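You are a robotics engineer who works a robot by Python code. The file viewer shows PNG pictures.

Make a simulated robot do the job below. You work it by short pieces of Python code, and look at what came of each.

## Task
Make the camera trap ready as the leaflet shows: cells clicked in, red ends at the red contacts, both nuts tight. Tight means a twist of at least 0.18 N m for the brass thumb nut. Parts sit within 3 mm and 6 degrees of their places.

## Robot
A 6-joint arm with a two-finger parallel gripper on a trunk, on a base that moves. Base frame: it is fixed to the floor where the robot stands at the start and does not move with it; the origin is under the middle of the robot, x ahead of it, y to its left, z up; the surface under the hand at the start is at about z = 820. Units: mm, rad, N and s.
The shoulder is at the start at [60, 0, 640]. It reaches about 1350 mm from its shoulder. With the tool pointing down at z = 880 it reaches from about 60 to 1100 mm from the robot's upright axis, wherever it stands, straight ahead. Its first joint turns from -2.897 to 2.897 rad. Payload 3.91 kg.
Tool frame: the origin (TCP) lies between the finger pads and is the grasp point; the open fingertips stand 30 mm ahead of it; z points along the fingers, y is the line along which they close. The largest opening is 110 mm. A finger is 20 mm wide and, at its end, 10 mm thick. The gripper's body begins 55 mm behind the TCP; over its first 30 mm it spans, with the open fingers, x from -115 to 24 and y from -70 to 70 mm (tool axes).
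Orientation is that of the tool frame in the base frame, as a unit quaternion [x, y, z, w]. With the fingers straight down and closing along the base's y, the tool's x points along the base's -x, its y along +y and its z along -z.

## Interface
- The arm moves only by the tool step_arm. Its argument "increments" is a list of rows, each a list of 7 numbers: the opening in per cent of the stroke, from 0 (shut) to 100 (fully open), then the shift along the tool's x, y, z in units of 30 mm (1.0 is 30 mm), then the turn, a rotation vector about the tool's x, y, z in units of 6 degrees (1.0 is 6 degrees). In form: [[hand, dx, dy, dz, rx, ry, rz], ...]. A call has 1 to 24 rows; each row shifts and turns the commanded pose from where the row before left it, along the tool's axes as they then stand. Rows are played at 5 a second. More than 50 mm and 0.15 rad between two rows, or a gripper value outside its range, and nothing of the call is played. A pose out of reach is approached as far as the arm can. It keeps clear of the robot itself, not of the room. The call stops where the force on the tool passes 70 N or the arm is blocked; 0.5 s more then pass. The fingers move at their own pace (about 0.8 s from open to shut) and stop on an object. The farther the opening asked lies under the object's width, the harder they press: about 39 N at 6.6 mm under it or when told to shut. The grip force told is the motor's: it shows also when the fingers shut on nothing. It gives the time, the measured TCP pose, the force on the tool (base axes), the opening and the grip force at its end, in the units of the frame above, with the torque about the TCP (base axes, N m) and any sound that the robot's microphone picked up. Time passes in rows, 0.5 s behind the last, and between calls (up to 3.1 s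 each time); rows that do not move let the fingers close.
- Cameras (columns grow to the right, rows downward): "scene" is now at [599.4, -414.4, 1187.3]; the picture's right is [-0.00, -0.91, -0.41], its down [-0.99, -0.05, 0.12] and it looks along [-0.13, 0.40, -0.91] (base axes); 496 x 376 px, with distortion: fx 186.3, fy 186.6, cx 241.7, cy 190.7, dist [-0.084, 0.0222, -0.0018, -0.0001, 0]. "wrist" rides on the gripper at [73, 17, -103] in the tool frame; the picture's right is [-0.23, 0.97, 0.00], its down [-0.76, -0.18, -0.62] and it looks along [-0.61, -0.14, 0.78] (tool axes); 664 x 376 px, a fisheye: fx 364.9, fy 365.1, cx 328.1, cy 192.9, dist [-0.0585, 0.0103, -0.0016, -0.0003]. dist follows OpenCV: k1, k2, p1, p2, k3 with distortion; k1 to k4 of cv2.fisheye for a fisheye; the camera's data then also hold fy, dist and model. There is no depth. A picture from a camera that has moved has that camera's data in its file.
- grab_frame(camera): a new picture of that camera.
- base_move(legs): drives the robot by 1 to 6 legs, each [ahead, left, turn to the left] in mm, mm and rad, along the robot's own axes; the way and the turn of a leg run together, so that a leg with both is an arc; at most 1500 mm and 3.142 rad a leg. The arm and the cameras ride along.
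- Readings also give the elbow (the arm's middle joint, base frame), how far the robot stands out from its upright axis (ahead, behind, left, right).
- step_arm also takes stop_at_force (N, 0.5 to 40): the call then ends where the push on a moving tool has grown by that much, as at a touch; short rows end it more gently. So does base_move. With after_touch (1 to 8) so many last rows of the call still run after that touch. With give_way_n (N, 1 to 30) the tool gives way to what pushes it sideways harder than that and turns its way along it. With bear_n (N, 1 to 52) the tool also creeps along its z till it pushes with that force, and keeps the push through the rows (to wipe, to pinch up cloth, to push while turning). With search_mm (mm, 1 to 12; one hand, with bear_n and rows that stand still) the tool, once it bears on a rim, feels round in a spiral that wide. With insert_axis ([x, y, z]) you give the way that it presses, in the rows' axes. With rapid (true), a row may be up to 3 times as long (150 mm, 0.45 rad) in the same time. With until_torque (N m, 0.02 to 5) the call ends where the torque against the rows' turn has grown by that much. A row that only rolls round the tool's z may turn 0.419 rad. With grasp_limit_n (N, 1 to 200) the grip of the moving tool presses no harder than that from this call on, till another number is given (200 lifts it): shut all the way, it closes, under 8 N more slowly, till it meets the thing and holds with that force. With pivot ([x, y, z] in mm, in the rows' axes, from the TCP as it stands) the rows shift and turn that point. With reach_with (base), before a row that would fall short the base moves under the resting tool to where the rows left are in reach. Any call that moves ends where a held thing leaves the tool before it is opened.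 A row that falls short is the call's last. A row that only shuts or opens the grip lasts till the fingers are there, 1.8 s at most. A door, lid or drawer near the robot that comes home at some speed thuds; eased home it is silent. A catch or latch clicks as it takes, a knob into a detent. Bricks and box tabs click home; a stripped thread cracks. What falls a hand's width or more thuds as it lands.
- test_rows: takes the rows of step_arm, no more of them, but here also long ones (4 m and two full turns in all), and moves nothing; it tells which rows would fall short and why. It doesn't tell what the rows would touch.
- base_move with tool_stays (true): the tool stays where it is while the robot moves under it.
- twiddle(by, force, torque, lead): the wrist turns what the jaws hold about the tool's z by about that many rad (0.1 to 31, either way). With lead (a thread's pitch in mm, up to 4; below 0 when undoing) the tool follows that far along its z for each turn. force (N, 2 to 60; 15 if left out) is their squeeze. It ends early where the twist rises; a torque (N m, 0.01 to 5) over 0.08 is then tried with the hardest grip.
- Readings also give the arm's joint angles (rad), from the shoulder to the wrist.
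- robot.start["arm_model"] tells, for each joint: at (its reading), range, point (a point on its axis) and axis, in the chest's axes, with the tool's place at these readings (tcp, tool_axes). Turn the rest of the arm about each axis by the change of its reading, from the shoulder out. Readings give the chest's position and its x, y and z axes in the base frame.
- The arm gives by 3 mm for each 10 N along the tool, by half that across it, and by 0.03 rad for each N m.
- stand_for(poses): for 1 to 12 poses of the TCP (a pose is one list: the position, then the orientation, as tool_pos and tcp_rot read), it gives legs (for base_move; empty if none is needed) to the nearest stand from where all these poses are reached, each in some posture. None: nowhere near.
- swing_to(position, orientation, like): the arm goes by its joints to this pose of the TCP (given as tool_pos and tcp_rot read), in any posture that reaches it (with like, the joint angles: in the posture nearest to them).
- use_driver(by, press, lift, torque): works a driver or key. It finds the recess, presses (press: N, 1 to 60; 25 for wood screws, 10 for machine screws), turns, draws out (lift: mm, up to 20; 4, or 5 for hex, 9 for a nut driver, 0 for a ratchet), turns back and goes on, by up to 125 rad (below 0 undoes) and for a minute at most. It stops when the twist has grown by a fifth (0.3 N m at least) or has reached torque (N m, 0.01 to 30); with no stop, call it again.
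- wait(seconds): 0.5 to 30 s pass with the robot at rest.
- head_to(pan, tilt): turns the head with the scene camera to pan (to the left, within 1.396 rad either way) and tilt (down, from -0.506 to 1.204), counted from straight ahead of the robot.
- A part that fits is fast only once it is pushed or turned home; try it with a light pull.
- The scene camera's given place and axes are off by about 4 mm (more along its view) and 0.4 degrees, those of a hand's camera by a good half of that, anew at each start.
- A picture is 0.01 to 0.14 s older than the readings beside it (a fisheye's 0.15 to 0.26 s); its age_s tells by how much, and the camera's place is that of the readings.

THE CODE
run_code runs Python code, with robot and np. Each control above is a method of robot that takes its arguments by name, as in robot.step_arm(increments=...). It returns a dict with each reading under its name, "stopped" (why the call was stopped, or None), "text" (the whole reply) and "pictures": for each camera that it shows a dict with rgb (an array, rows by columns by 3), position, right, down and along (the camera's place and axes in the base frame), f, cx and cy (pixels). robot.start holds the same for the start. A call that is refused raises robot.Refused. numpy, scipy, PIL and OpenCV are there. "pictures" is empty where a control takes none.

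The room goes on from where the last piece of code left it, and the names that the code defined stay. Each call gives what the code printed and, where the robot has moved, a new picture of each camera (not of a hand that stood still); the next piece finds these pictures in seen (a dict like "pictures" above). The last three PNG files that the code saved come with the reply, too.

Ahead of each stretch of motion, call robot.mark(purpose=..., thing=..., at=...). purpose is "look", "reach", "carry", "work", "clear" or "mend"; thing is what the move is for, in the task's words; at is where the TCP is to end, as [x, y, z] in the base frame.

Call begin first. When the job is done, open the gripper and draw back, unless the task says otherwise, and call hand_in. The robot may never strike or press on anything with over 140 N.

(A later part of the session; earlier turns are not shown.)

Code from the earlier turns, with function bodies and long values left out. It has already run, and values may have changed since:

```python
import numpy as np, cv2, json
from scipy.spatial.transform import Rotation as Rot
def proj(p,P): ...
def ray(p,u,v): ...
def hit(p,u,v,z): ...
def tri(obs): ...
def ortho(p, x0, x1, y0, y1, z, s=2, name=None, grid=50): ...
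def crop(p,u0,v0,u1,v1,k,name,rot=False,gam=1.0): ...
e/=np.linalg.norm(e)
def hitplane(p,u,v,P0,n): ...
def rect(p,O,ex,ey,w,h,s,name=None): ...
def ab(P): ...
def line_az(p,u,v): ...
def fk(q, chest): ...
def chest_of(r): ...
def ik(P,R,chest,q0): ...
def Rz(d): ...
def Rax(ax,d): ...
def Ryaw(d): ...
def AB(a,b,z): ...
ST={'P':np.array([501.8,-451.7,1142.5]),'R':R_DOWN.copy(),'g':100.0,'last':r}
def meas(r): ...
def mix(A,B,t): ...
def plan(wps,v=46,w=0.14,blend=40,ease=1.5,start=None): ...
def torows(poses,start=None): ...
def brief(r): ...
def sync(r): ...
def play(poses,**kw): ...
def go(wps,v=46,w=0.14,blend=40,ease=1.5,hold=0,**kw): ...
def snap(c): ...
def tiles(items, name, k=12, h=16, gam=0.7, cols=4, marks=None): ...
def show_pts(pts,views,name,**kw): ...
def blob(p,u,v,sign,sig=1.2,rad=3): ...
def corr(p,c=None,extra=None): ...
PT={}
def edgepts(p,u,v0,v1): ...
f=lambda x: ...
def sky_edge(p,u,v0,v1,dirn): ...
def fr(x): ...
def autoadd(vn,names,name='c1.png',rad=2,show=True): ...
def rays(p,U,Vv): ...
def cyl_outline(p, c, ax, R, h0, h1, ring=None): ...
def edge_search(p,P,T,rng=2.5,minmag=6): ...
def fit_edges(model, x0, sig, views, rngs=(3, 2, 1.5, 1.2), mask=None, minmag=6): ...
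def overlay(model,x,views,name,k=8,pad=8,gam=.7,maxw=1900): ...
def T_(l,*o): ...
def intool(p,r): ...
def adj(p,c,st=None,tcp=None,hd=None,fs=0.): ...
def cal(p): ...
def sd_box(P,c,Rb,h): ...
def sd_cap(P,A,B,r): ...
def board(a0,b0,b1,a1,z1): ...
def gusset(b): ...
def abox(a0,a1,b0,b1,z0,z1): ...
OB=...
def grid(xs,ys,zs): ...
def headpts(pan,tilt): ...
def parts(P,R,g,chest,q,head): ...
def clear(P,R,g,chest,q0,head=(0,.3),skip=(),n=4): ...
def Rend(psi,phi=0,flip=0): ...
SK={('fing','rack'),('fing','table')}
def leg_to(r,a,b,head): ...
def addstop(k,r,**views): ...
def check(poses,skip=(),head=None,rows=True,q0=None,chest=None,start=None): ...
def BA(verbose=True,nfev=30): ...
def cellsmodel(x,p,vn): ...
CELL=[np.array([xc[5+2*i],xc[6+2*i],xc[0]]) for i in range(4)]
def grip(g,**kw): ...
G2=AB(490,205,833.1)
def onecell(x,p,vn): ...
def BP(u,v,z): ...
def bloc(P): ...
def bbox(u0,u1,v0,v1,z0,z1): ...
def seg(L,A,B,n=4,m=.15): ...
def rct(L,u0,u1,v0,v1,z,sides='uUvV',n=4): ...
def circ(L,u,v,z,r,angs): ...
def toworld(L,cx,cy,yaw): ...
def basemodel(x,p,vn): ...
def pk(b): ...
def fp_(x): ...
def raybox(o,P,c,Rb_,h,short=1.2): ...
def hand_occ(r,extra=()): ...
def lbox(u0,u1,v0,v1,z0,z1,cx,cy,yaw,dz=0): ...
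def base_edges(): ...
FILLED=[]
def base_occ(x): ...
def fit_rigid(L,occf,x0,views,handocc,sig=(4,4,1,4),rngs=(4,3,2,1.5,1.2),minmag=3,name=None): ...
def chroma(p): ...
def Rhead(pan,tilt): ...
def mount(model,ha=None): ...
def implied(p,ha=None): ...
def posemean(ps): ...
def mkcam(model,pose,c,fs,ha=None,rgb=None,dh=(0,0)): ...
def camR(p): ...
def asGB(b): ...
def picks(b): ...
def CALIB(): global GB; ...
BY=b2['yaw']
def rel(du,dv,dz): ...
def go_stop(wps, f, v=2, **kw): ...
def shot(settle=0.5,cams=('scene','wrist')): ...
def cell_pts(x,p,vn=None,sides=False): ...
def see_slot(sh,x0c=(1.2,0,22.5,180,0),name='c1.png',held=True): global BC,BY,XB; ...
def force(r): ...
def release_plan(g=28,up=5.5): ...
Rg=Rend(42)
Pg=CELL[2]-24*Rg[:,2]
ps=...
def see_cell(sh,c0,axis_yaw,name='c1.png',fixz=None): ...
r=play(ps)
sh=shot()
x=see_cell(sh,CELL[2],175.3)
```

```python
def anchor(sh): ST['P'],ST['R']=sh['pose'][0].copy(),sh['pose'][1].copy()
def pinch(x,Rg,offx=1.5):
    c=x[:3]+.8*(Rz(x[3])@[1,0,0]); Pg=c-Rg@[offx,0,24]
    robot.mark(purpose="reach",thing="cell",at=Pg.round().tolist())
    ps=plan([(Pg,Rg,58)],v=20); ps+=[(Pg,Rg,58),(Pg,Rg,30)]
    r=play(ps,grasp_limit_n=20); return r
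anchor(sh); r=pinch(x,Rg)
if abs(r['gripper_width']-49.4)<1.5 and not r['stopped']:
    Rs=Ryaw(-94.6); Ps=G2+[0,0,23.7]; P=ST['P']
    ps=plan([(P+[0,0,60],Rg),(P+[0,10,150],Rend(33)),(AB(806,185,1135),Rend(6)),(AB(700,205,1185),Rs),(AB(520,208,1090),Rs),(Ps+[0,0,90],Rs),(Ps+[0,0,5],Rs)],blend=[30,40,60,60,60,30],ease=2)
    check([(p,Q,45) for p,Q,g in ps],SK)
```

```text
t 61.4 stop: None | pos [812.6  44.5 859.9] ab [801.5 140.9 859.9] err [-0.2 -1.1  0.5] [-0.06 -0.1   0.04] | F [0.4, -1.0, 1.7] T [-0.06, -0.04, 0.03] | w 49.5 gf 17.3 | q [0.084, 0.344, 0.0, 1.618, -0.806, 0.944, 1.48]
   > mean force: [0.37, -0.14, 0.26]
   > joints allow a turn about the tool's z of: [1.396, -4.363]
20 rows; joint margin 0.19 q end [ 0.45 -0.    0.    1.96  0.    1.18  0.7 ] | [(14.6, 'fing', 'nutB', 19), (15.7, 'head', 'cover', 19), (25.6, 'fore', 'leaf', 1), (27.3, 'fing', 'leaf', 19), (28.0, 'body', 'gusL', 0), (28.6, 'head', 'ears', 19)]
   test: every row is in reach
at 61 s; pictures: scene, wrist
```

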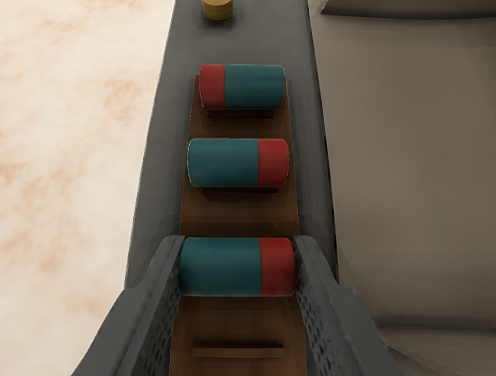

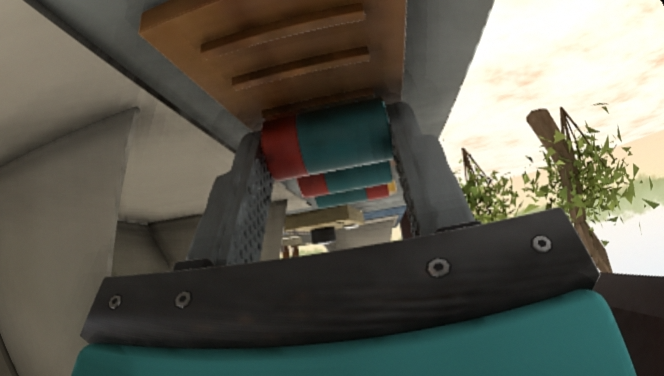

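```python
def in_hand_end(sh,yaw):
    def m(x,p,vn):
        P,T,tag=cyl_outline(p,x[:3],Rz(yaw)@np.array([1.,0,0]),12.95,-23.8,23.8,9.7); k=np.array([t!='end' for t in tag]); return P[k],T[k]
    x,sd,md=fit_edges(m,[1,0,24],[4,2,4],sh['t'],rngs=(6,4,3,2,1.5)); print('cell in tool',x.round(1),round(md,2)); return x
def setdown_regrip(off,yaw0,yaw1,thing="cell"):
    r=go_stop([(ST['P']-[0,0,10],None)],2.5,v=2)
    if not r['stopped']: return r
    c=ST['P']+ST['R']@off; P=ST['P'].copy(); sg=np.sign(yaw1-yaw0); Pr=np.r_[c[:2],c[2]+22.6]
    robot.mark(purpose="reach",thing=thing,at=Pr.round().tolist())
    ps=[(P,ST['R'],64)]+plan([(P+[0,0,20],Ryaw(yaw0+8*sg),64),(Pr+[0,0,20],Ryaw(yaw1-8*sg),64),(Pr,Ryaw(yaw1),42)],blend=6,v=14,ease=1,start=(P,ST['R'],64))
    return play(ps)
sh=shot(0); off=in_hand_end(sh,-90)
robot.mark(purpose="carry",thing="cell",at=Ps.round().tolist())
r=play(ps)
if not r['stopped']: r=setdown_regrip(off,-94.6,-184.6)
sh=shot(); xh,sd,m1=fit_edges(lambda x,p,vn:cell_pts(x,p,vn,True),[0,0,22.6,180,0],[5,5,5,3,3],sh['t'],rngs=(5,3,2,1.5)); print(xh.round(1),m1)
```

```text
cell in tool [ 2.3  0.7 23.4] 0.11
t 65.9 stop: None | pos [509.7 143.5 861.4] ab [489.  203.1 861.4] err [-1.2 -1.7 -0.4] [-0.25 -0.23 -0.02] | F [0.3, 0.0, -1.1] T [0.01, -0.01, -0.01] | w 49.3 gf 17.0 | q [0.45, -0.009, 0.0, 1.969, 0.002, 1.173, 0.698]
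   > joints allow a turn about the tool's z of: [2.269, -3.665]
t 67.4 stop: stopped in row 5: the force on the tool changed by as much as was asked; the commanded pose now lies on the row's line, as far along as the tool got | pos [511.5 144.5 856.6] ab [490.7 204.3 856.6] err [ 0.6 -0.7 -0.4] [-0.25 -0.23 -0.02] | F [0.9, 0.1, -1.1] T [0.0, 0.0, -0.03] | w 49.3 gf 17.7 | q [0.449, -0.005, 0.0, 1.974, 0.0, 1.164, 0.7]
   > joints allow a turn about the tool's z of: [2.269, -3.665]
   > stopped in row 5: the force on the tool changed by as much as was asked; the commanded pose now lies on the row's line, as far along as the tool got
t 70.9 stop: None | pos [512.  147.7 854.8] ab [490.8 207.6 854.8] err [ 0.2  0.2 -1.4] [0.   0.   0.01] | F [1.0, 0.3, -0.2] T [0.0, -0.03, 0.0] | w 48.6 gf 0.1 | q [0.445, -0.005, 0.0, 1.977, 0.0, 1.168, 2.276]
   > joints allow a turn about the tool's z of: [0.698, -5.236]
[  0.2  -0.3  21.5 180.2  -2.5] 0.25268197008593424
at 71 s; pictures: scene, wrist
```

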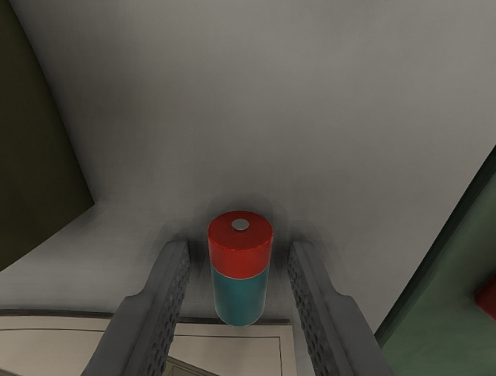

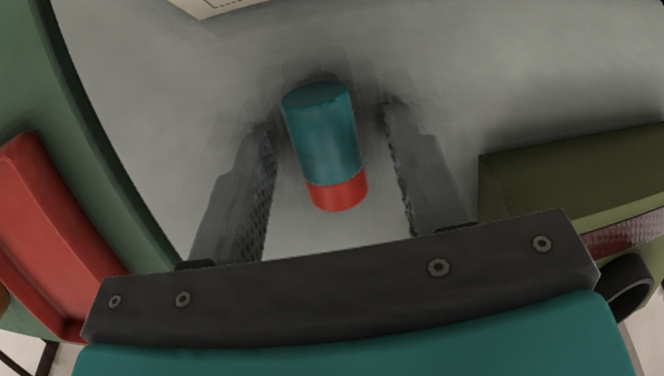

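```python
for k,p in sh['w'].items(): print(k,proj(p,PT['nutB']).round())
robot.mark(purpose="reach",thing="cell",at=ST['P'].round().tolist())
r=grip(10,grasp_limit_n=30)
sh=shot(0); xh,sd,m1=fit_edges(cell_pts,[0,0,21.8,180,0],[5,.3,5,.5,5],sh['t'],rngs=(4,3,2,1.5)); print(xh.round(2),m1); xh3=xh
robot.mark(purpose="look",thing="brass thumb nut",at=ST['P'].round().tolist())
r=robot.head_to(pan=-0.35,tilt=-0.35); ST['last']=r; HEAD=[-.35,-.35]
shn=shot(0); crop(shn['w']['scene'],0,0,496,376,3,'c1.png',gam=.7)
```

```text
scene [346. 197.]
wrist [270. 235.]
t 72.8 stop: None | pos [512.  147.5 854.6] ab [490.8 207.4 854.6] err [ 0.2 -0.  -1.6] [0.12 0.11 0.01] | F [1.6, 0.3, 1.4] T [0.04, -0.05, 0.01] | w 24.7 gf 26.7 | q [0.445, -0.005, 0.0, 1.976, 0.0, 1.169, 2.274]
   > mean force: [-0.13, -0.07, 0.17]
   > joints allow a turn about the tool's z of: [0.698, -5.236]
[ 1.4500e+00 -6.0000e-02  2.1070e+01  1.8012e+02 -1.5000e-01] 0.5165005406323927
at 74 s; pictures: scene, wrist, c1.png
```

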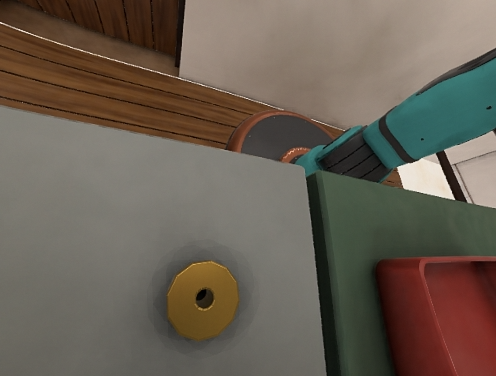

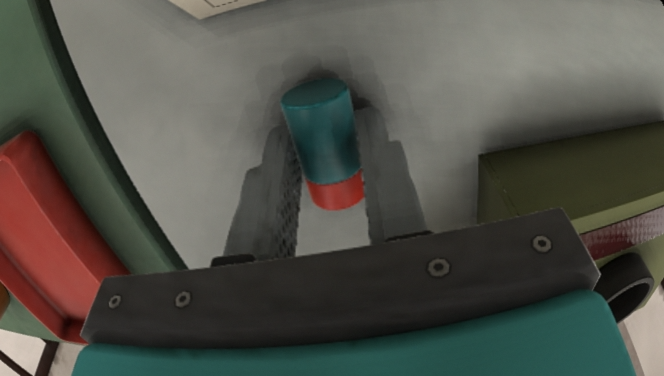

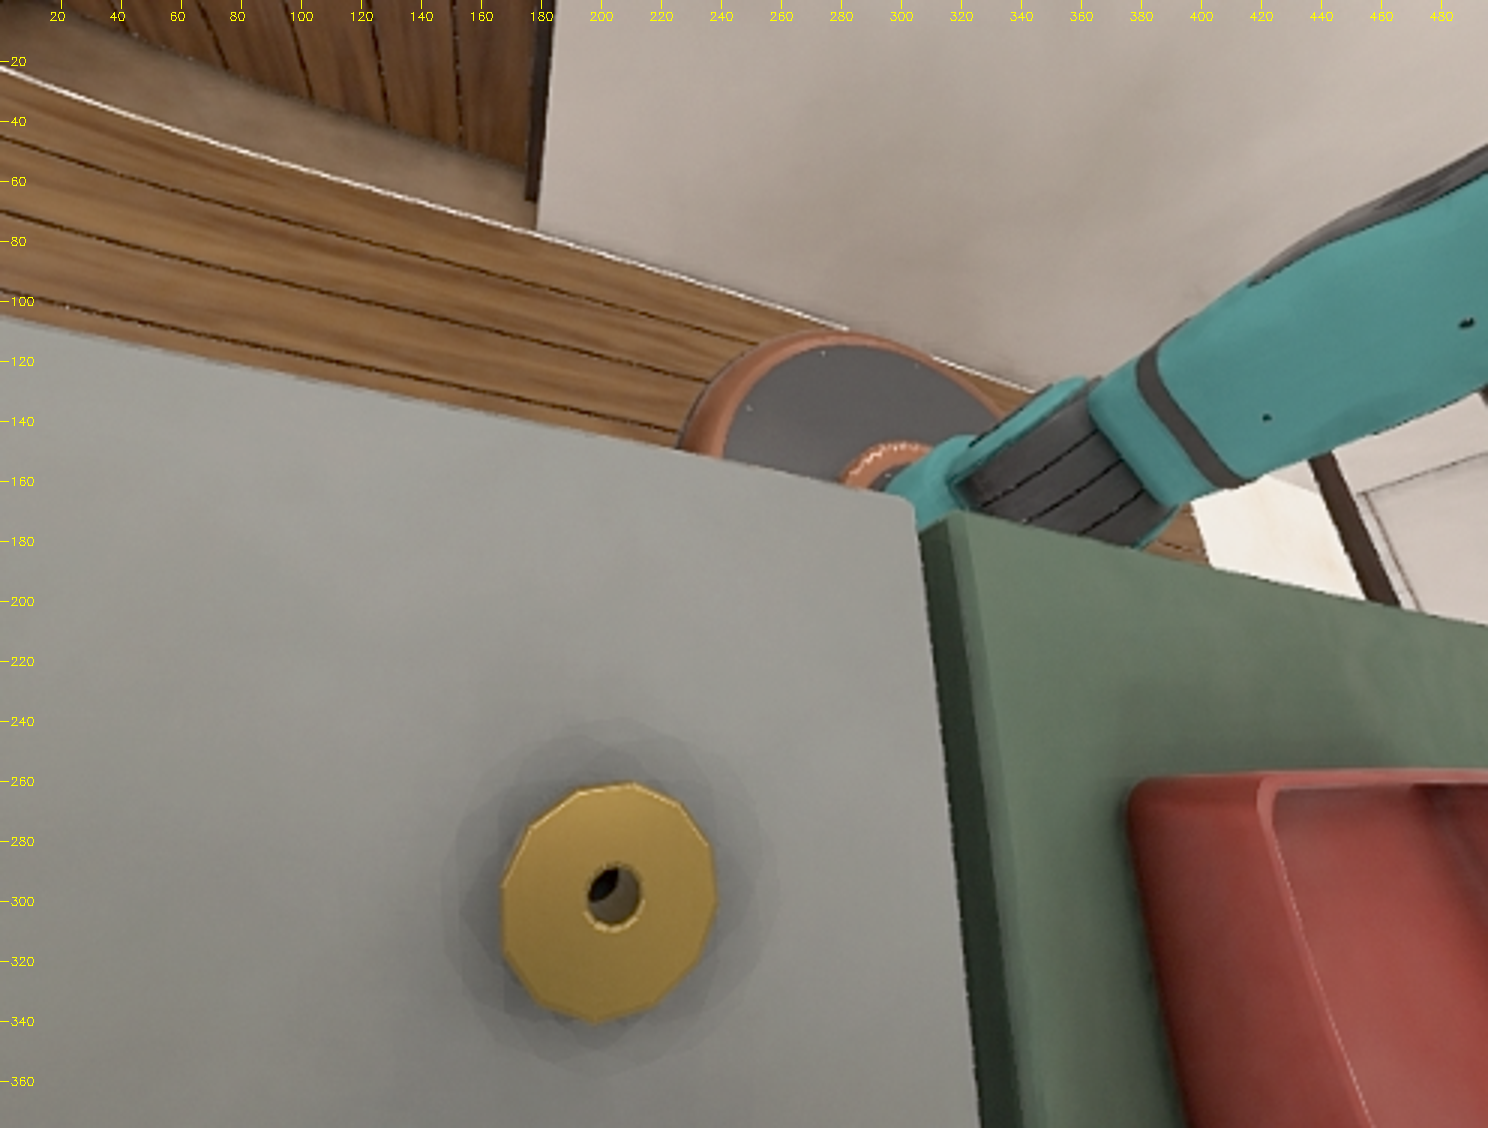

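```python
PT['nutB']=hit(shn['w']['scene'],204,298.5,835); print('nut now',ab(PT['nutB']))
nb=PT['nutB'].copy(); OB['nutB']=lambda P:sd_cap(P,np.r_[nb[:2],822],np.r_[nb[:2],824],16)
robot.mark(purpose="carry",thing="cell",at=BP(-26,30,868).round().tolist())
r=robot.head_to(pan=0,tilt=0.45); ST['last']=r; HEAD=[0,.45]
sh=shot(); anchor(sh); xh,sd,m1=fit_edges(cell_pts,[0.5,0,21.8,180,0],[5,.3,5,.5,5],sh['t'],rngs=(4,3,2,1.5)); print(xh.round(2),m1); xh3=xh
Rb=Ryaw(BY-90); Pa=BP(-26.1,31.3-xh[0],893)
ps=plan([(ST['P']+[0,0,95],Ryaw(-175)),(AB(470,40,995),Ryaw(-125)),(Pa+[0,0,100],Rb),(Pa,Rb)],blend=[50,60,45],ease=2.5)
check([(p,Q,23) for p,Q,g in ps],SK)
```

```text
nut now [366.  243.3 835. ]
[ 1.7800e+00 -2.5000e-01  2.0820e+01  1.8013e+02 -1.8000e-01] 0.2695475553187732
18 rows; joint margin 0.42 q end [0.83 0.56 0.   1.14 0.   1.45 0.32] | [(16.5, 'head', 'ears', 0), (16.7, 'fing', 'cells', 17), (19.4, 'fing', 'lowN', 17), (23.5, 'fing', 'wallL', 16), (25.6, 'head', 'studR', 17), (30.6, 'head', 'cover', 0)]
   test: every row is in reach
at 76 s; pictures: scene, wrist
```

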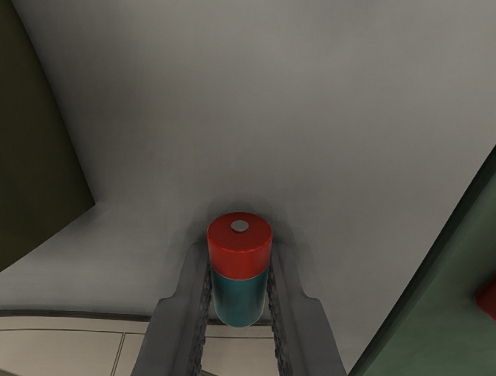

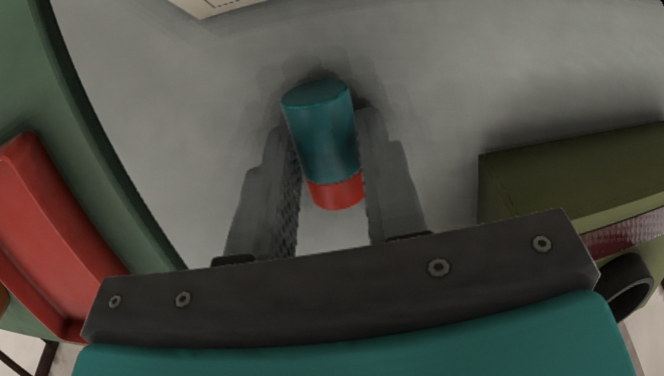

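```python
robot.mark(purpose="carry",thing="cell",at=BP(-26,30,868).round().tolist())
r=play(ps)
sh=shot(0.6); xh,cb,ye=see_slot(sh,xh3)
```

```text
t 80.8 stop: None | pos [ 389.2 -268.5  894.5] ab [ 418.4 -220.3  894.5] err [-0.9 -1.2  1.5] [-0.25 -0.07 -0.11] | F [0.4, -0.1, -0.7] T [-0.01, -0.01, 0.01] | w 24.7 gf 26.4 | q [0.836, 0.539, 0.0, 1.154, 0.0, 1.44, 0.323]
   > joints allow a turn about the tool's z of: [2.618, -3.316]
base [413.5, -299.02, -5.07, 0.52] 0.31 {'scene': 98, 'wrist': 61} | cell in tool [1.17, -0.16, 21.63, 180.4, 0.16] 0.19 | cell in base [-27.37, 30.04, 871.79] yaw err 0.07
at 81 s; pictures: scene, wrist, c1.png
```

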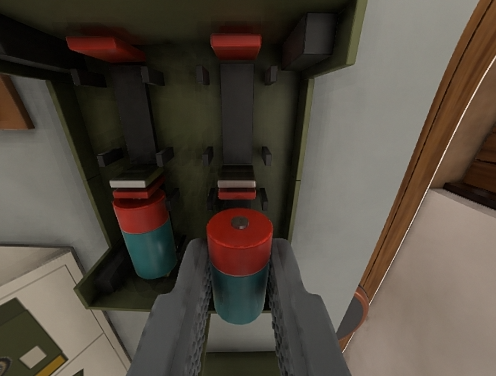

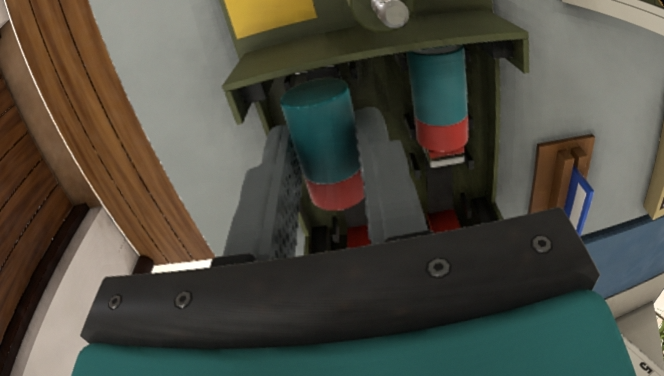

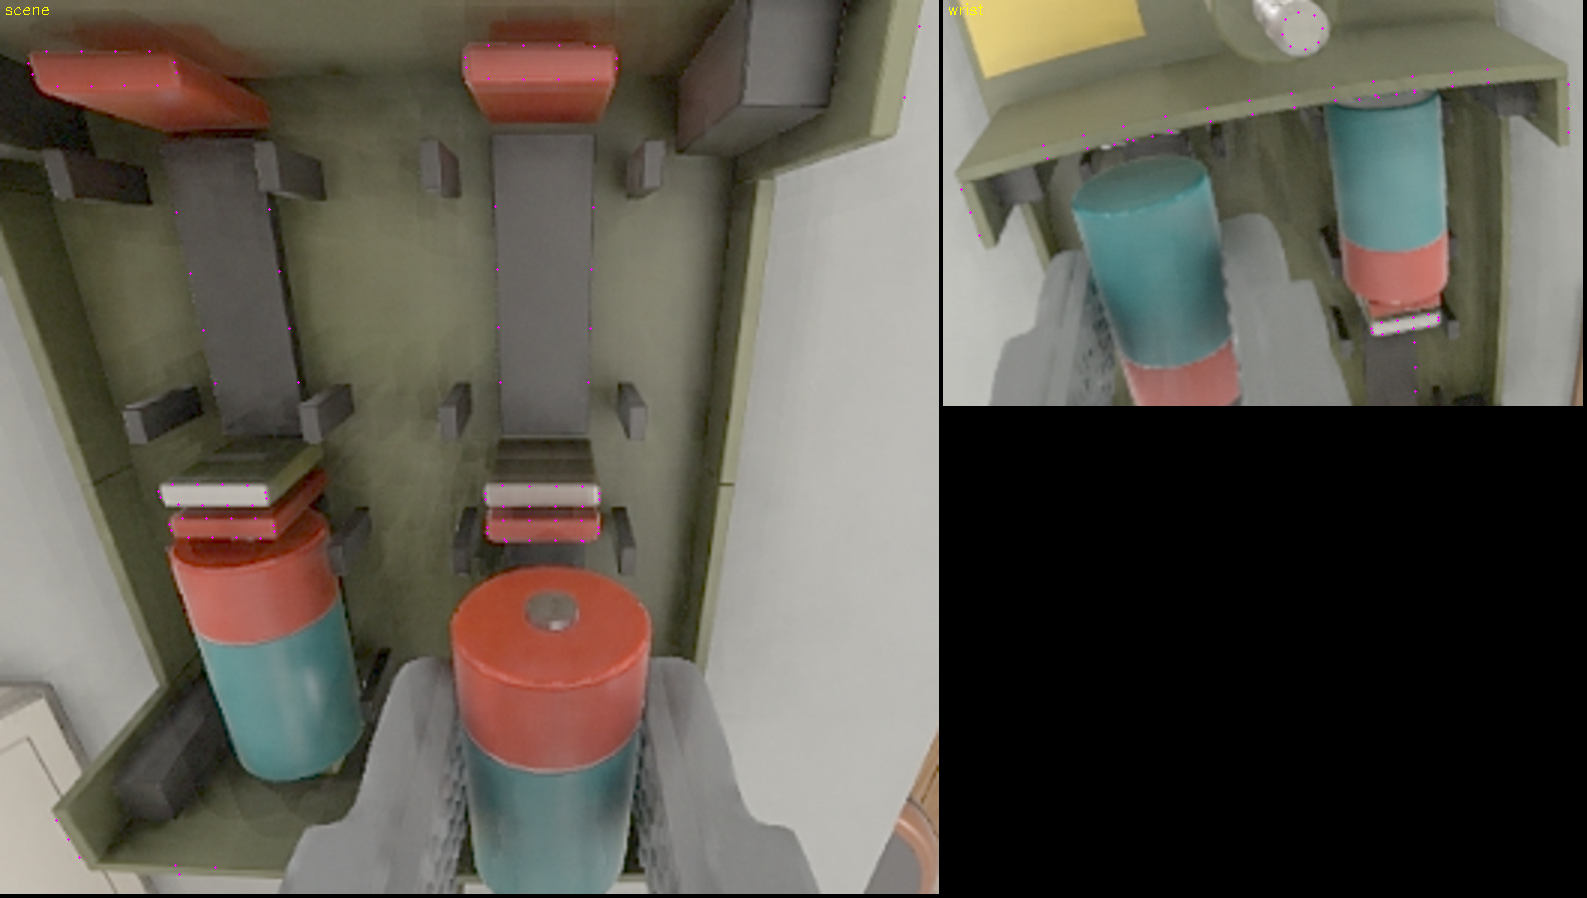

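```python
def insert(cb,ye,ut,vt,f=16):
    du,dv=ut-cb[0],vt-cb[1]; Rn=Rz(-ye)@ST['R']; dz=846.5-cb[2]
    robot.mark(purpose="work",thing="cell",at=rel(du,dv,dz).round().tolist())
    r=go_stop([(rel(du,dv,-1.2),Rn),(rel(du,dv,dz-11),Rn)],f,v=3); print(bloc(meas(r)[0])); return r
r=insert(cb,ye,-26.1,31.6)
sh=shot(0.5); xh,cb,ye=see_slot(sh,xh,name=None); print(Rz(-BY)@force(sh['r']))
```

```text
t 84.5 stop: stopped in row 13: the force on the tool changed by as much as was asked; the commanded pose now lies on the row's line, as far along as the tool got | pos [ 390.2 -266.4  868.8] ab [ 419.1 -218.1  868.8] err [-1.3 -0.6  1.6] [-0.32  0.01 -0.2 ] | F [-1.0, 1.5, -0.4] T [-0.07, 0.06, -0.02] | w 24.7 gf 26.9 | q [0.833, 0.541, 0.0, 1.196, -0.002, 1.395, 0.325]
   > joints allow a turn about the tool's z of: [2.618, -3.316]
   > heard: snap
   > stopped in row 13: the force on the tool changed by as much as was asked; the commanded pose now lies on the row's line, as far along as the tool got
[-26.09  30.43 868.8 ]
base [413.43, -299.0, -5.03, 0.69] 0.27 {'scene': 81, 'wrist': 56} | cell in tool [1.14, -0.23, 21.39, 180.34, -0.65] 0.13 | cell in base [-26.37, 31.34, 846.63] yaw err -0.03
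[ 0.17083971 -1.02898678 -0.08      ]
at 85 s; pictures: scene, wrist
```

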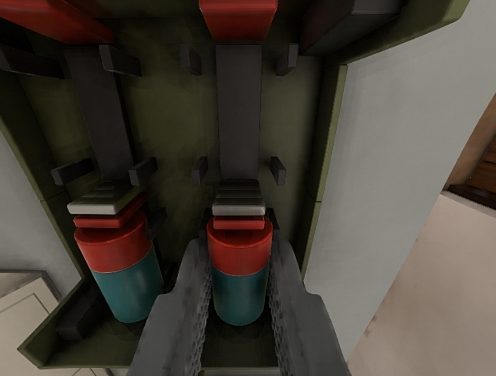

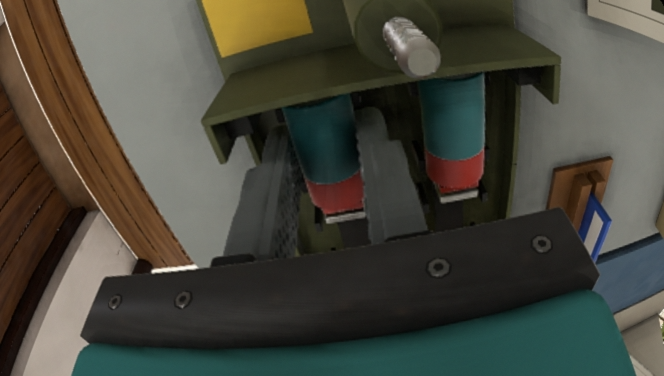

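```python
FILLED.append((-1,1)); anchor(sh)
OB['cells']=bbox(-39,39,6,55,820,860)
CELL[1]=AB(805,74.5,840.3); CELL[0]=AB(805,22,840.3)
Rg=Rend(50,2); Pg=CELL[1]-Rg@[2,0,24.5]
print(clear(Pg,Rg,58,chest_of(ST['last']),[0,.4,0,1.4,-.9,1,1.5],HEAD,SK,5)[0])
P=ST['P']
ps=[(P,ST['R'],28)]+plan([(rel(0,0,75),None,28),(BP(20,60,1040),Ryaw(-94.6),55),(AB(690,100,1185),Ryaw(-94.6),66),(AB(810,170,1135),Rend(10),66),(Pg+60*e+[0,0,120],Rend(38,2),66),(Pg+12*e+[0,0,28],Rg,66)],blend=[25,80,70,50,40],ease=1.5,start=(P,ST['R'],28))
check(ps,SK|{'cells'})
```

```text
[(15.2, 'fore', 'leaf'), (20.5, 'body', 'gusL'), (20.6, 'wcam', 'table'), (20.7, 'wcam', 'rack'), (33.9, 'body', 'rail')]
24 rows; joint margin 0.13 q end [ 0.1   0.37  0.    1.57 -0.97  0.97  1.53] | [(6.5, 'fing', 'lowN', 0), (19.0, 'fore', 'leaf', 22), (21.3, 'head', 'studR', 0), (22.7, 'fing', 'wallL', 0), (25.1, 'body', 'gusL', 23), (30.5, 'body', 'studL', 0)]
   test: every row is in reach
at 85 s; pictures: scene, wrist
```

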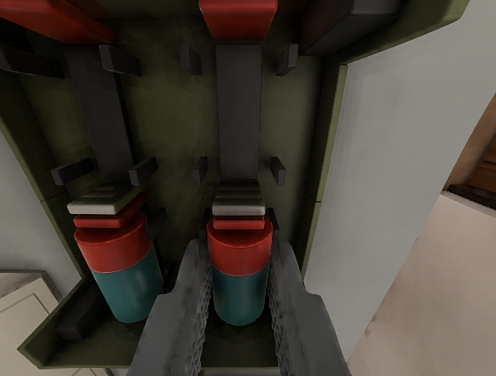

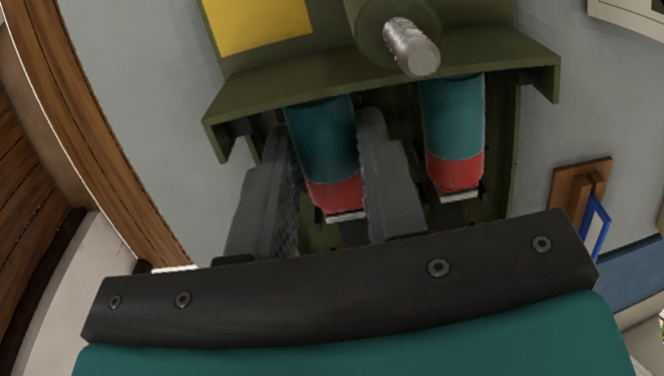

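```python
robot.mark(purpose="clear",thing="cell",at=rel(0,0,75).round().tolist())
r=play(ps[:1])
robot.mark(purpose="reach",thing="cell",at=Pg.round().tolist())
r=play(ps[1:])
sh=shot(); x=see_cell(sh,CELL[1],175.3)
```

```text
t 85.8 stop: None | pos [ 390.3 -265.9  868.4] ab [ 419.2 -217.6  868.4] err [ 0.3  0.6 -0.3] [ 0.65  0.11 -0.05] | F [-0.5, 1.1, 0.0] T [-0.04, 0.03, 0.0] | w 30.8 gf 0.1 | q [0.834, 0.543, 0.0, 1.194, 0.002, 1.401, 0.323]
   > mean force: [0.35, -0.8, -0.23]
   > joints allow a turn about the tool's z of: [2.618, -3.316]
t 90.8 stop: None | pos [812.1   7.7 889.7] ab [805.4 104.3 889.7] err [0.5 0.2 4.1] [ 0.3  -0.1  -0.14] | F [-0.7, -1.3, 0.0] T [0.0, -0.02, -0.04] | w 72.7 gf 0.0 | q [0.098, 0.365, 0.0, 1.569, -0.956, 0.97, 1.517]
   > joints allow a turn about the tool's z of: [1.396, -4.538]
cell [804.6  75.3 841.2] yaw 175.3 res 0.2 | tool minus commanded [0.8 0.4 3. ] [ 0.22 -0.05 -0.13]
at 91 s; pictures: scene, wrist, c1.png
```

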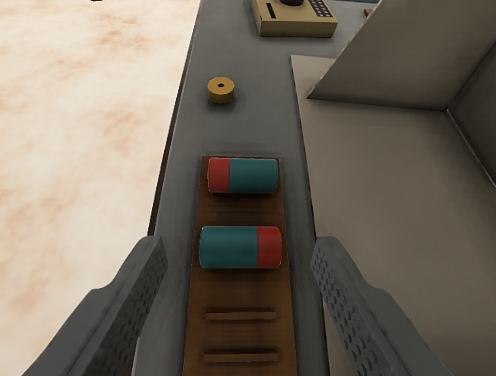

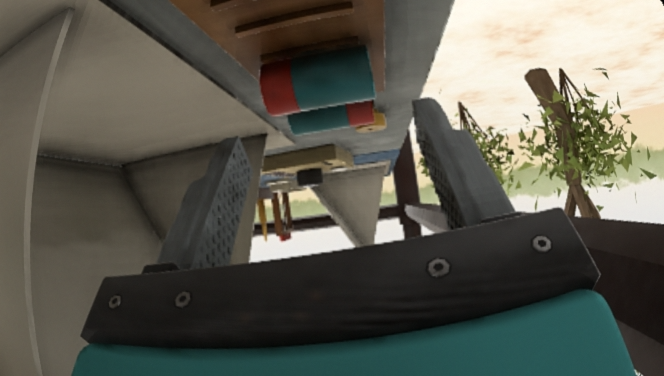

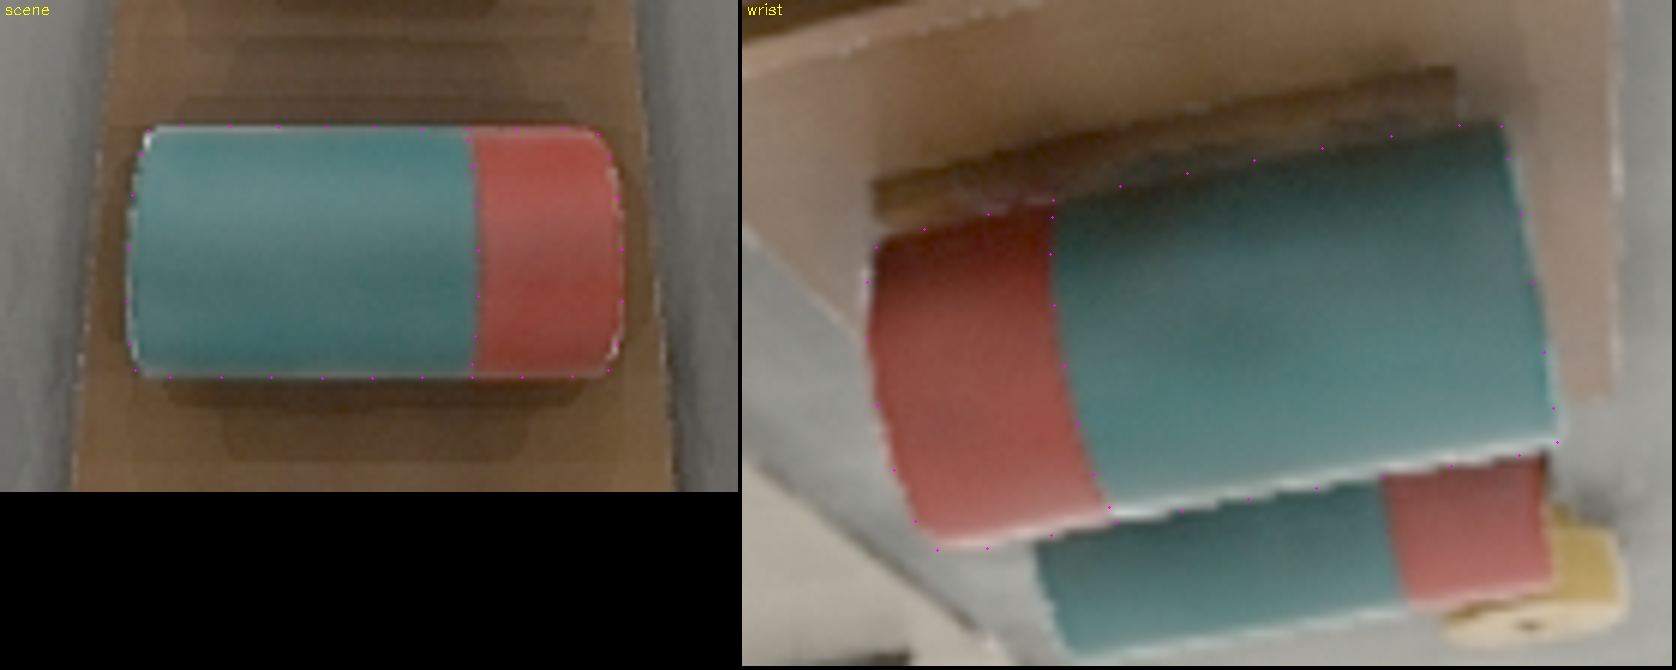

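```python
anchor(sh); r=pinch(x,Rg,2.0)
sh=shot(0); off=in_hand_end(sh,-90); print((sh['pose'][0]-ST['P']).round(1))
Rs=Ryaw(-94.6); Ps=G2+[0,0,off[2]]; P=ST['P']
ps=plan([(P+8*e+[0,0,40],Rg),(P+60*e+[0,0,130],Rend(38,2)),(AB(808,185,1135),Rend(8)),(AB(700,205,1185),Rs),(AB(520,208,1090),Rs),(Ps+[0,0,90],Rs),(Ps+[0,0,5],Rs)],blend=[20,40,60,60,60,30],ease=2)
check([(p,Q,45) for p,Q,g in ps],SK)
```

```text
t 93.4 stop: None | pos [809.1  -3.5 857.8] ab [803.8  92.8 857.8] err [ 0.1  0.4 -0.4] [0.2  0.08 0.05] | F [0.9, -0.6, 1.7] T [-0.04, 0.0, 0.02] | w 49.6 gf 17.7 | q [0.112, 0.387, 0.0, 1.595, -0.986, 0.929, 1.552]
   > mean force: [0.14, 0.15, 0.42]
   > joints allow a turn about the tool's z of: [1.396, -4.538]
cell in tool [ 1.9  0.4 23.8] 0.34
[ 0.3  0.3 -0.1]
21 rows; joint margin 0.19 q end [ 0.45 -0.    0.    1.96  0.    1.18  0.7 ] | [(14.4, 'fore', 'leaf', 1), (15.7, 'head', 'cover', 20), (21.1, 'body', 'gusL', 0), (27.3, 'fing', 'leaf', 20), (28.7, 'head', 'ears', 20), (31.9, 'fing', 'ears', 19)]
   test: every row is in reach
at 93 s; pictures: scene, wrist
```

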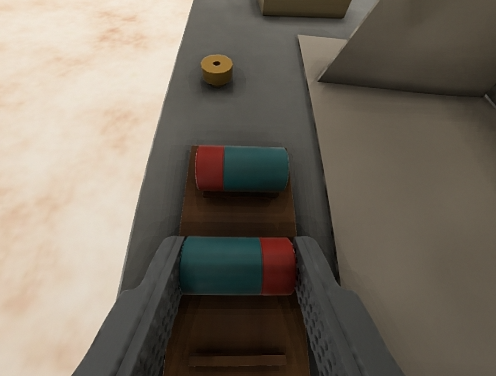

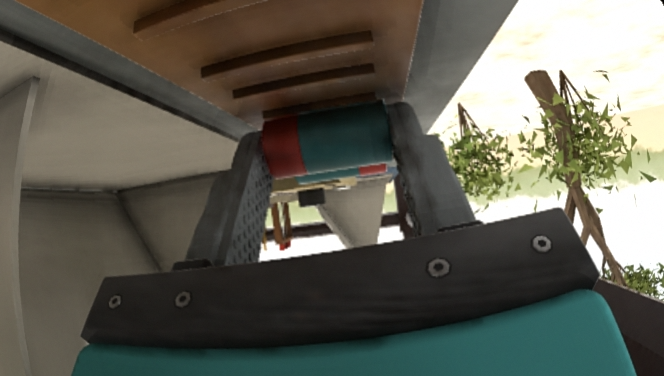

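```python
G2=AB(458,222,833.1); Ps=G2+[0,0,off[2]]
ps=plan([(P+8*e+[0,0,40],Rg),(P+60*e+[0,0,130],Rend(38,2)),(AB(808,185,1135),Rend(8)),(AB(700,205,1185),Rs),(AB(505,218,1090),Rs),(Ps+[0,0,90],Rs),(Ps+[0,0,5],Rs)],blend=[20,40,60,60,60,30],ease=2)
check([(p,Q,45) for p,Q,g in ps],SK)
for yw in (-94.6,-70,-45,-20,-4.6): print(yw,clear(Ps+[0,0,0 if yw in(-94.6,-4.6) else 18],Ryaw(yw),64,chest_of(ST['last']),[.45,0,0,1.96,0,1.18,.3],HEAD,SK,3)[0])
print(clear(BP(26,-29.5,868),Ryaw(BY+90),28,chest_of(ST['last']),[.8,.6,0,1.1,0,1.4,-2.8],HEAD,SK,4))
```

```text
21 rows; joint margin 0.19 q end [ 0.47 -0.06  0.    2.02  0.    1.18  0.68] | [(14.5, 'fore', 'leaf', 1), (14.9, 'head', 'ears', 20), (16.7, 'head', 'cover', 20), (21.2, 'body', 'gusL', 0), (32.3, 'wcam', 'rack', 0), (32.3, 'wcam', 'table', 0)]
   test: every row is in reach
-94.6 [(9.9, 'head', 'ears'), (11.9, 'head', 'cover'), (32.3, 'fing', 'nutB')]
-70 [(20.0, 'fing', 'ears'), (28.9, 'head', 'cover'), (39.8, 'head', 'ears')]
-45 [(8.3, 'fing', 'ears'), (37.6, 'fing', 'cover'), (38.6, 'head', 'cover')]
-20 [(9.7, 'fing', 'ears'), (31.9, 'fing', 'cover'), (42.1, 'head', 'leaf')]
-4.6 [(22.0, 'fing', 'ears'), (32.4, 'fing', 'cover'), (35.4, 'body', 'ears')]
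([(6.6, 'fing', 'lowF'), (19.7, 'head', 'studL'), (23.5, 'fing', 'wallR'), (25.5, 'fing', 'cells')], array([ 8.02428172e-01,  7.13233168e-01,  0.00000000e+00,  9.13823042e-01,
        2.40366265e-03,  1.51402350e+00, -2.78694109e+00]), np.float64(0.21502890665493668), np.float64(1.6617224797810677e-30))
at 93 s; pictures: scene, wrist
```

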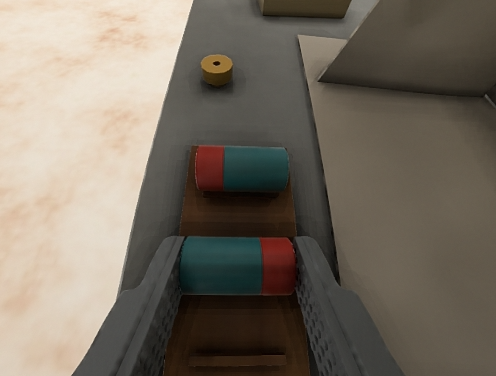

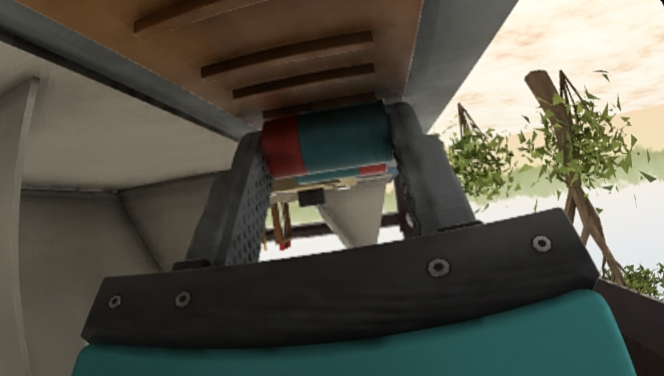

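```python
G2=AB(466,232,833.1); Ps=G2+[0,0,off[2]]
ps=plan([(P+8*e+[0,0,40],Rg),(P+60*e+[0,0,130],Rend(38,2)),(AB(808,185,1135),Rend(8)),(AB(700,208,1185),Rs),(AB(510,226,1090),Rs),(Ps+[0,0,90],Rs),(Ps+[0,0,5],Rs)],blend=[20,40,60,60,60,30],ease=2)
print(clear(Ps,Ryaw(-4.6),64,chest_of(ST['last']),[.45,0,0,1.96,0,1.18,-.8],HEAD,SK,3)[0])
robot.mark(purpose="carry",thing="cell",at=Ps.round().tolist())
r=play(ps)
if not r['stopped']: r=setdown_regrip(off,-94.6,-4.6)
sh=shot(); xh,sd,m1=fit_edges(lambda x,p,vn:cell_pts(x,p,vn,True),[0,0,22.6,0,0],[5,5,5,3,3],sh['t'],rngs=(5,3,2,1.5)); print(xh.round(1),m1)
```

```text
[(29.4, 'head', 'leaf'), (31.8, 'fing', 'ears'), (37.7, 'body', 'ears')]
t 98.4 stop: None | pos [488.4 175.1 862.9] ab [464.1 232.  862.9] err [-1.9  0.2  1. ] [ 0.07 -0.25 -0.18] | F [-0.6, 0.0, -1.6] T [0.02, 0.04, 0.01] | w 49.5 gf 19.0 | q [0.45, -0.068, 0.0, 2.028, 0.005, 1.176, 0.7]
   > joints allow a turn about the tool's z of: [2.269, -3.665]
t 99.8 stop: stopped in row 5: the force on the tool changed by as much as was asked; the commanded pose now lies on the row's line, as far along as the tool got | pos [489.8 174.8 858.3] ab [465.5 231.8 858.3] err [-0.5 -0.1  1. ] [-0.09 -0.24 -0.18] | F [-0.1, -1.1, 1.5] T [-0.01, -0.02, 0.03] | w 49.5 gf 18.8 | q [0.45, -0.066, 0.0, 2.037, 0.005, 1.166, 0.7]
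   > joints allow a turn about the tool's z of: [2.269, -3.665]
   > stopped in row 5: the force on the tool changed by as much as was asked; the commanded pose now lies on the row's line, as far along as the tool got
t 103.4 stop: None | pos [489.8 175.9 856.2] ab [465.4 232.9 856.2] err [-1.1 -0.8  0.1] [0.   0.   0.13] | F [0.2, -0.2, -0.6] T [0.01, 0.02, 0.03] | w 46.8 gf 0.1 | q [0.447, -0.066, 0.0, 2.039, 0.0, 1.168, -0.867]
   > joints allow a turn about the tool's z of: [3.84, -2.094]
[-0.2  3.  22.4  1.8 -1.1] 0.19024536365261102
at 104 s; pictures: scene, wrist
```

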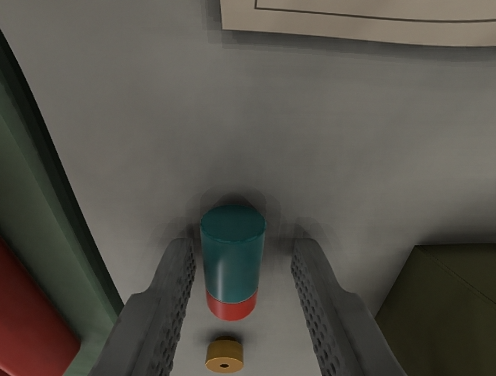

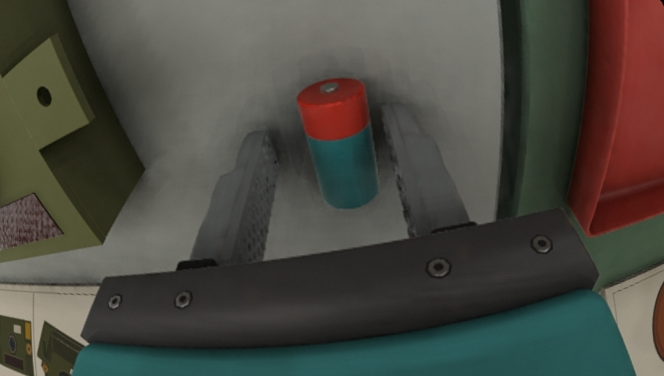

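```python
r=grip(10,grasp_limit_n=30)
sh=shot(0); anchor(sh); xh,sd,m1=fit_edges(cell_pts,[0,0,22.4,0,0],[5,.3,5,.5,5],sh['t'],rngs=(4,3,2,1.5)); print(xh.round(2),m1)
Rb=Ryaw(BY+90); Pa=BP(26.1,-29.5+xh[0],893)
ps=plan([(ST['P']+[0,0,95],Ryaw(8)),(AB(465,40,1000),Ryaw(60)),(Pa+[0,0,105],Rb),(Pa,Rb)],blend=[50,60,45],ease=2.5)
check([(p,Q,23) for p,Q,g in ps],SK)
```

```text
t 105.0 stop: None | pos [490.3 175.5 856.5] ab [465.9 232.6 856.5] err [-0.6 -1.2  0.4] [0.24 0.22 0.01] | F [-0.1, 0.8, 0.8] T [0.0, -0.01, 0.0] | w 24.9 gf 22.6 | q [0.445, -0.065, 0.0, 2.037, 0.0, 1.171, -0.866]
   > mean force: [0.06, 0.2, 0.27]
   > joints allow a turn about the tool's z of: [3.84, -2.094]
[-0.92  0.36 23.14 -0.22 -0.32] 0.18281013424313616
20 rows; joint margin 0.22 q end [ 0.8   0.72  0.    0.85  0.    1.57 -2.79] | [(19.4, 'fing', 'lowF', 19), (22.6, 'fing', 'wallR', 18), (26.4, 'head', 'studL', 19), (26.6, 'fing', 'cells', 19), (32.6, 'head', 'leaf', 0), (39.0, 'body', 'studR', 19)]
   test: every row is in reach
at 105 s; pictures: scene, wrist
```

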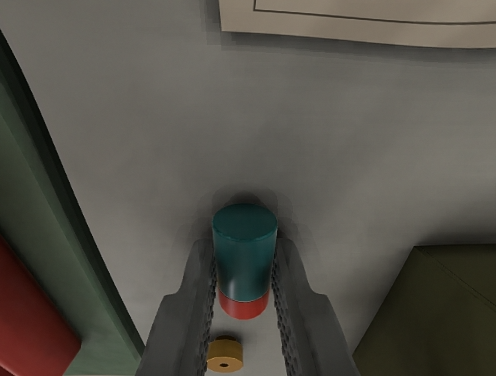

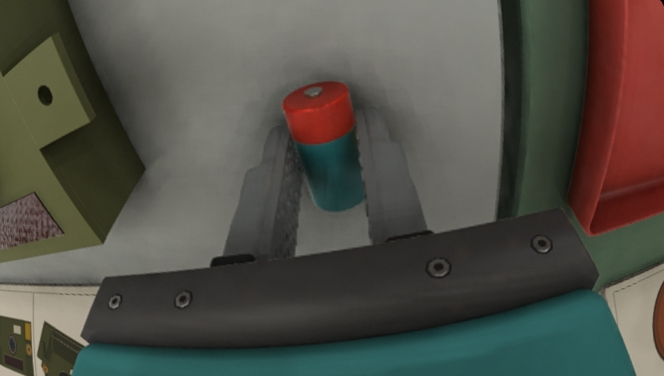

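```python
print(ST['last']['head pan, tilt'],ST['last']['stands out'],sh['r']['wrist_force'])
sh=shot(0.6); print(sh['r']['head pan, tilt']); print(intool(snap('scene'),sh['r'])['position'])
crop(sh['t']['scene'],150,150,350,376,5,'c1.png',gam=.6)
```

```text
[0.002, 0.449] [657.0, 305.0, 305.0, 305.0] [-0.1, 0.8, 0.8]
[0.002, 0.449]
[-67.12673435   0.10899171 -37.24462237]
at 106 s; pictures: scene, wrist, c1.png
```

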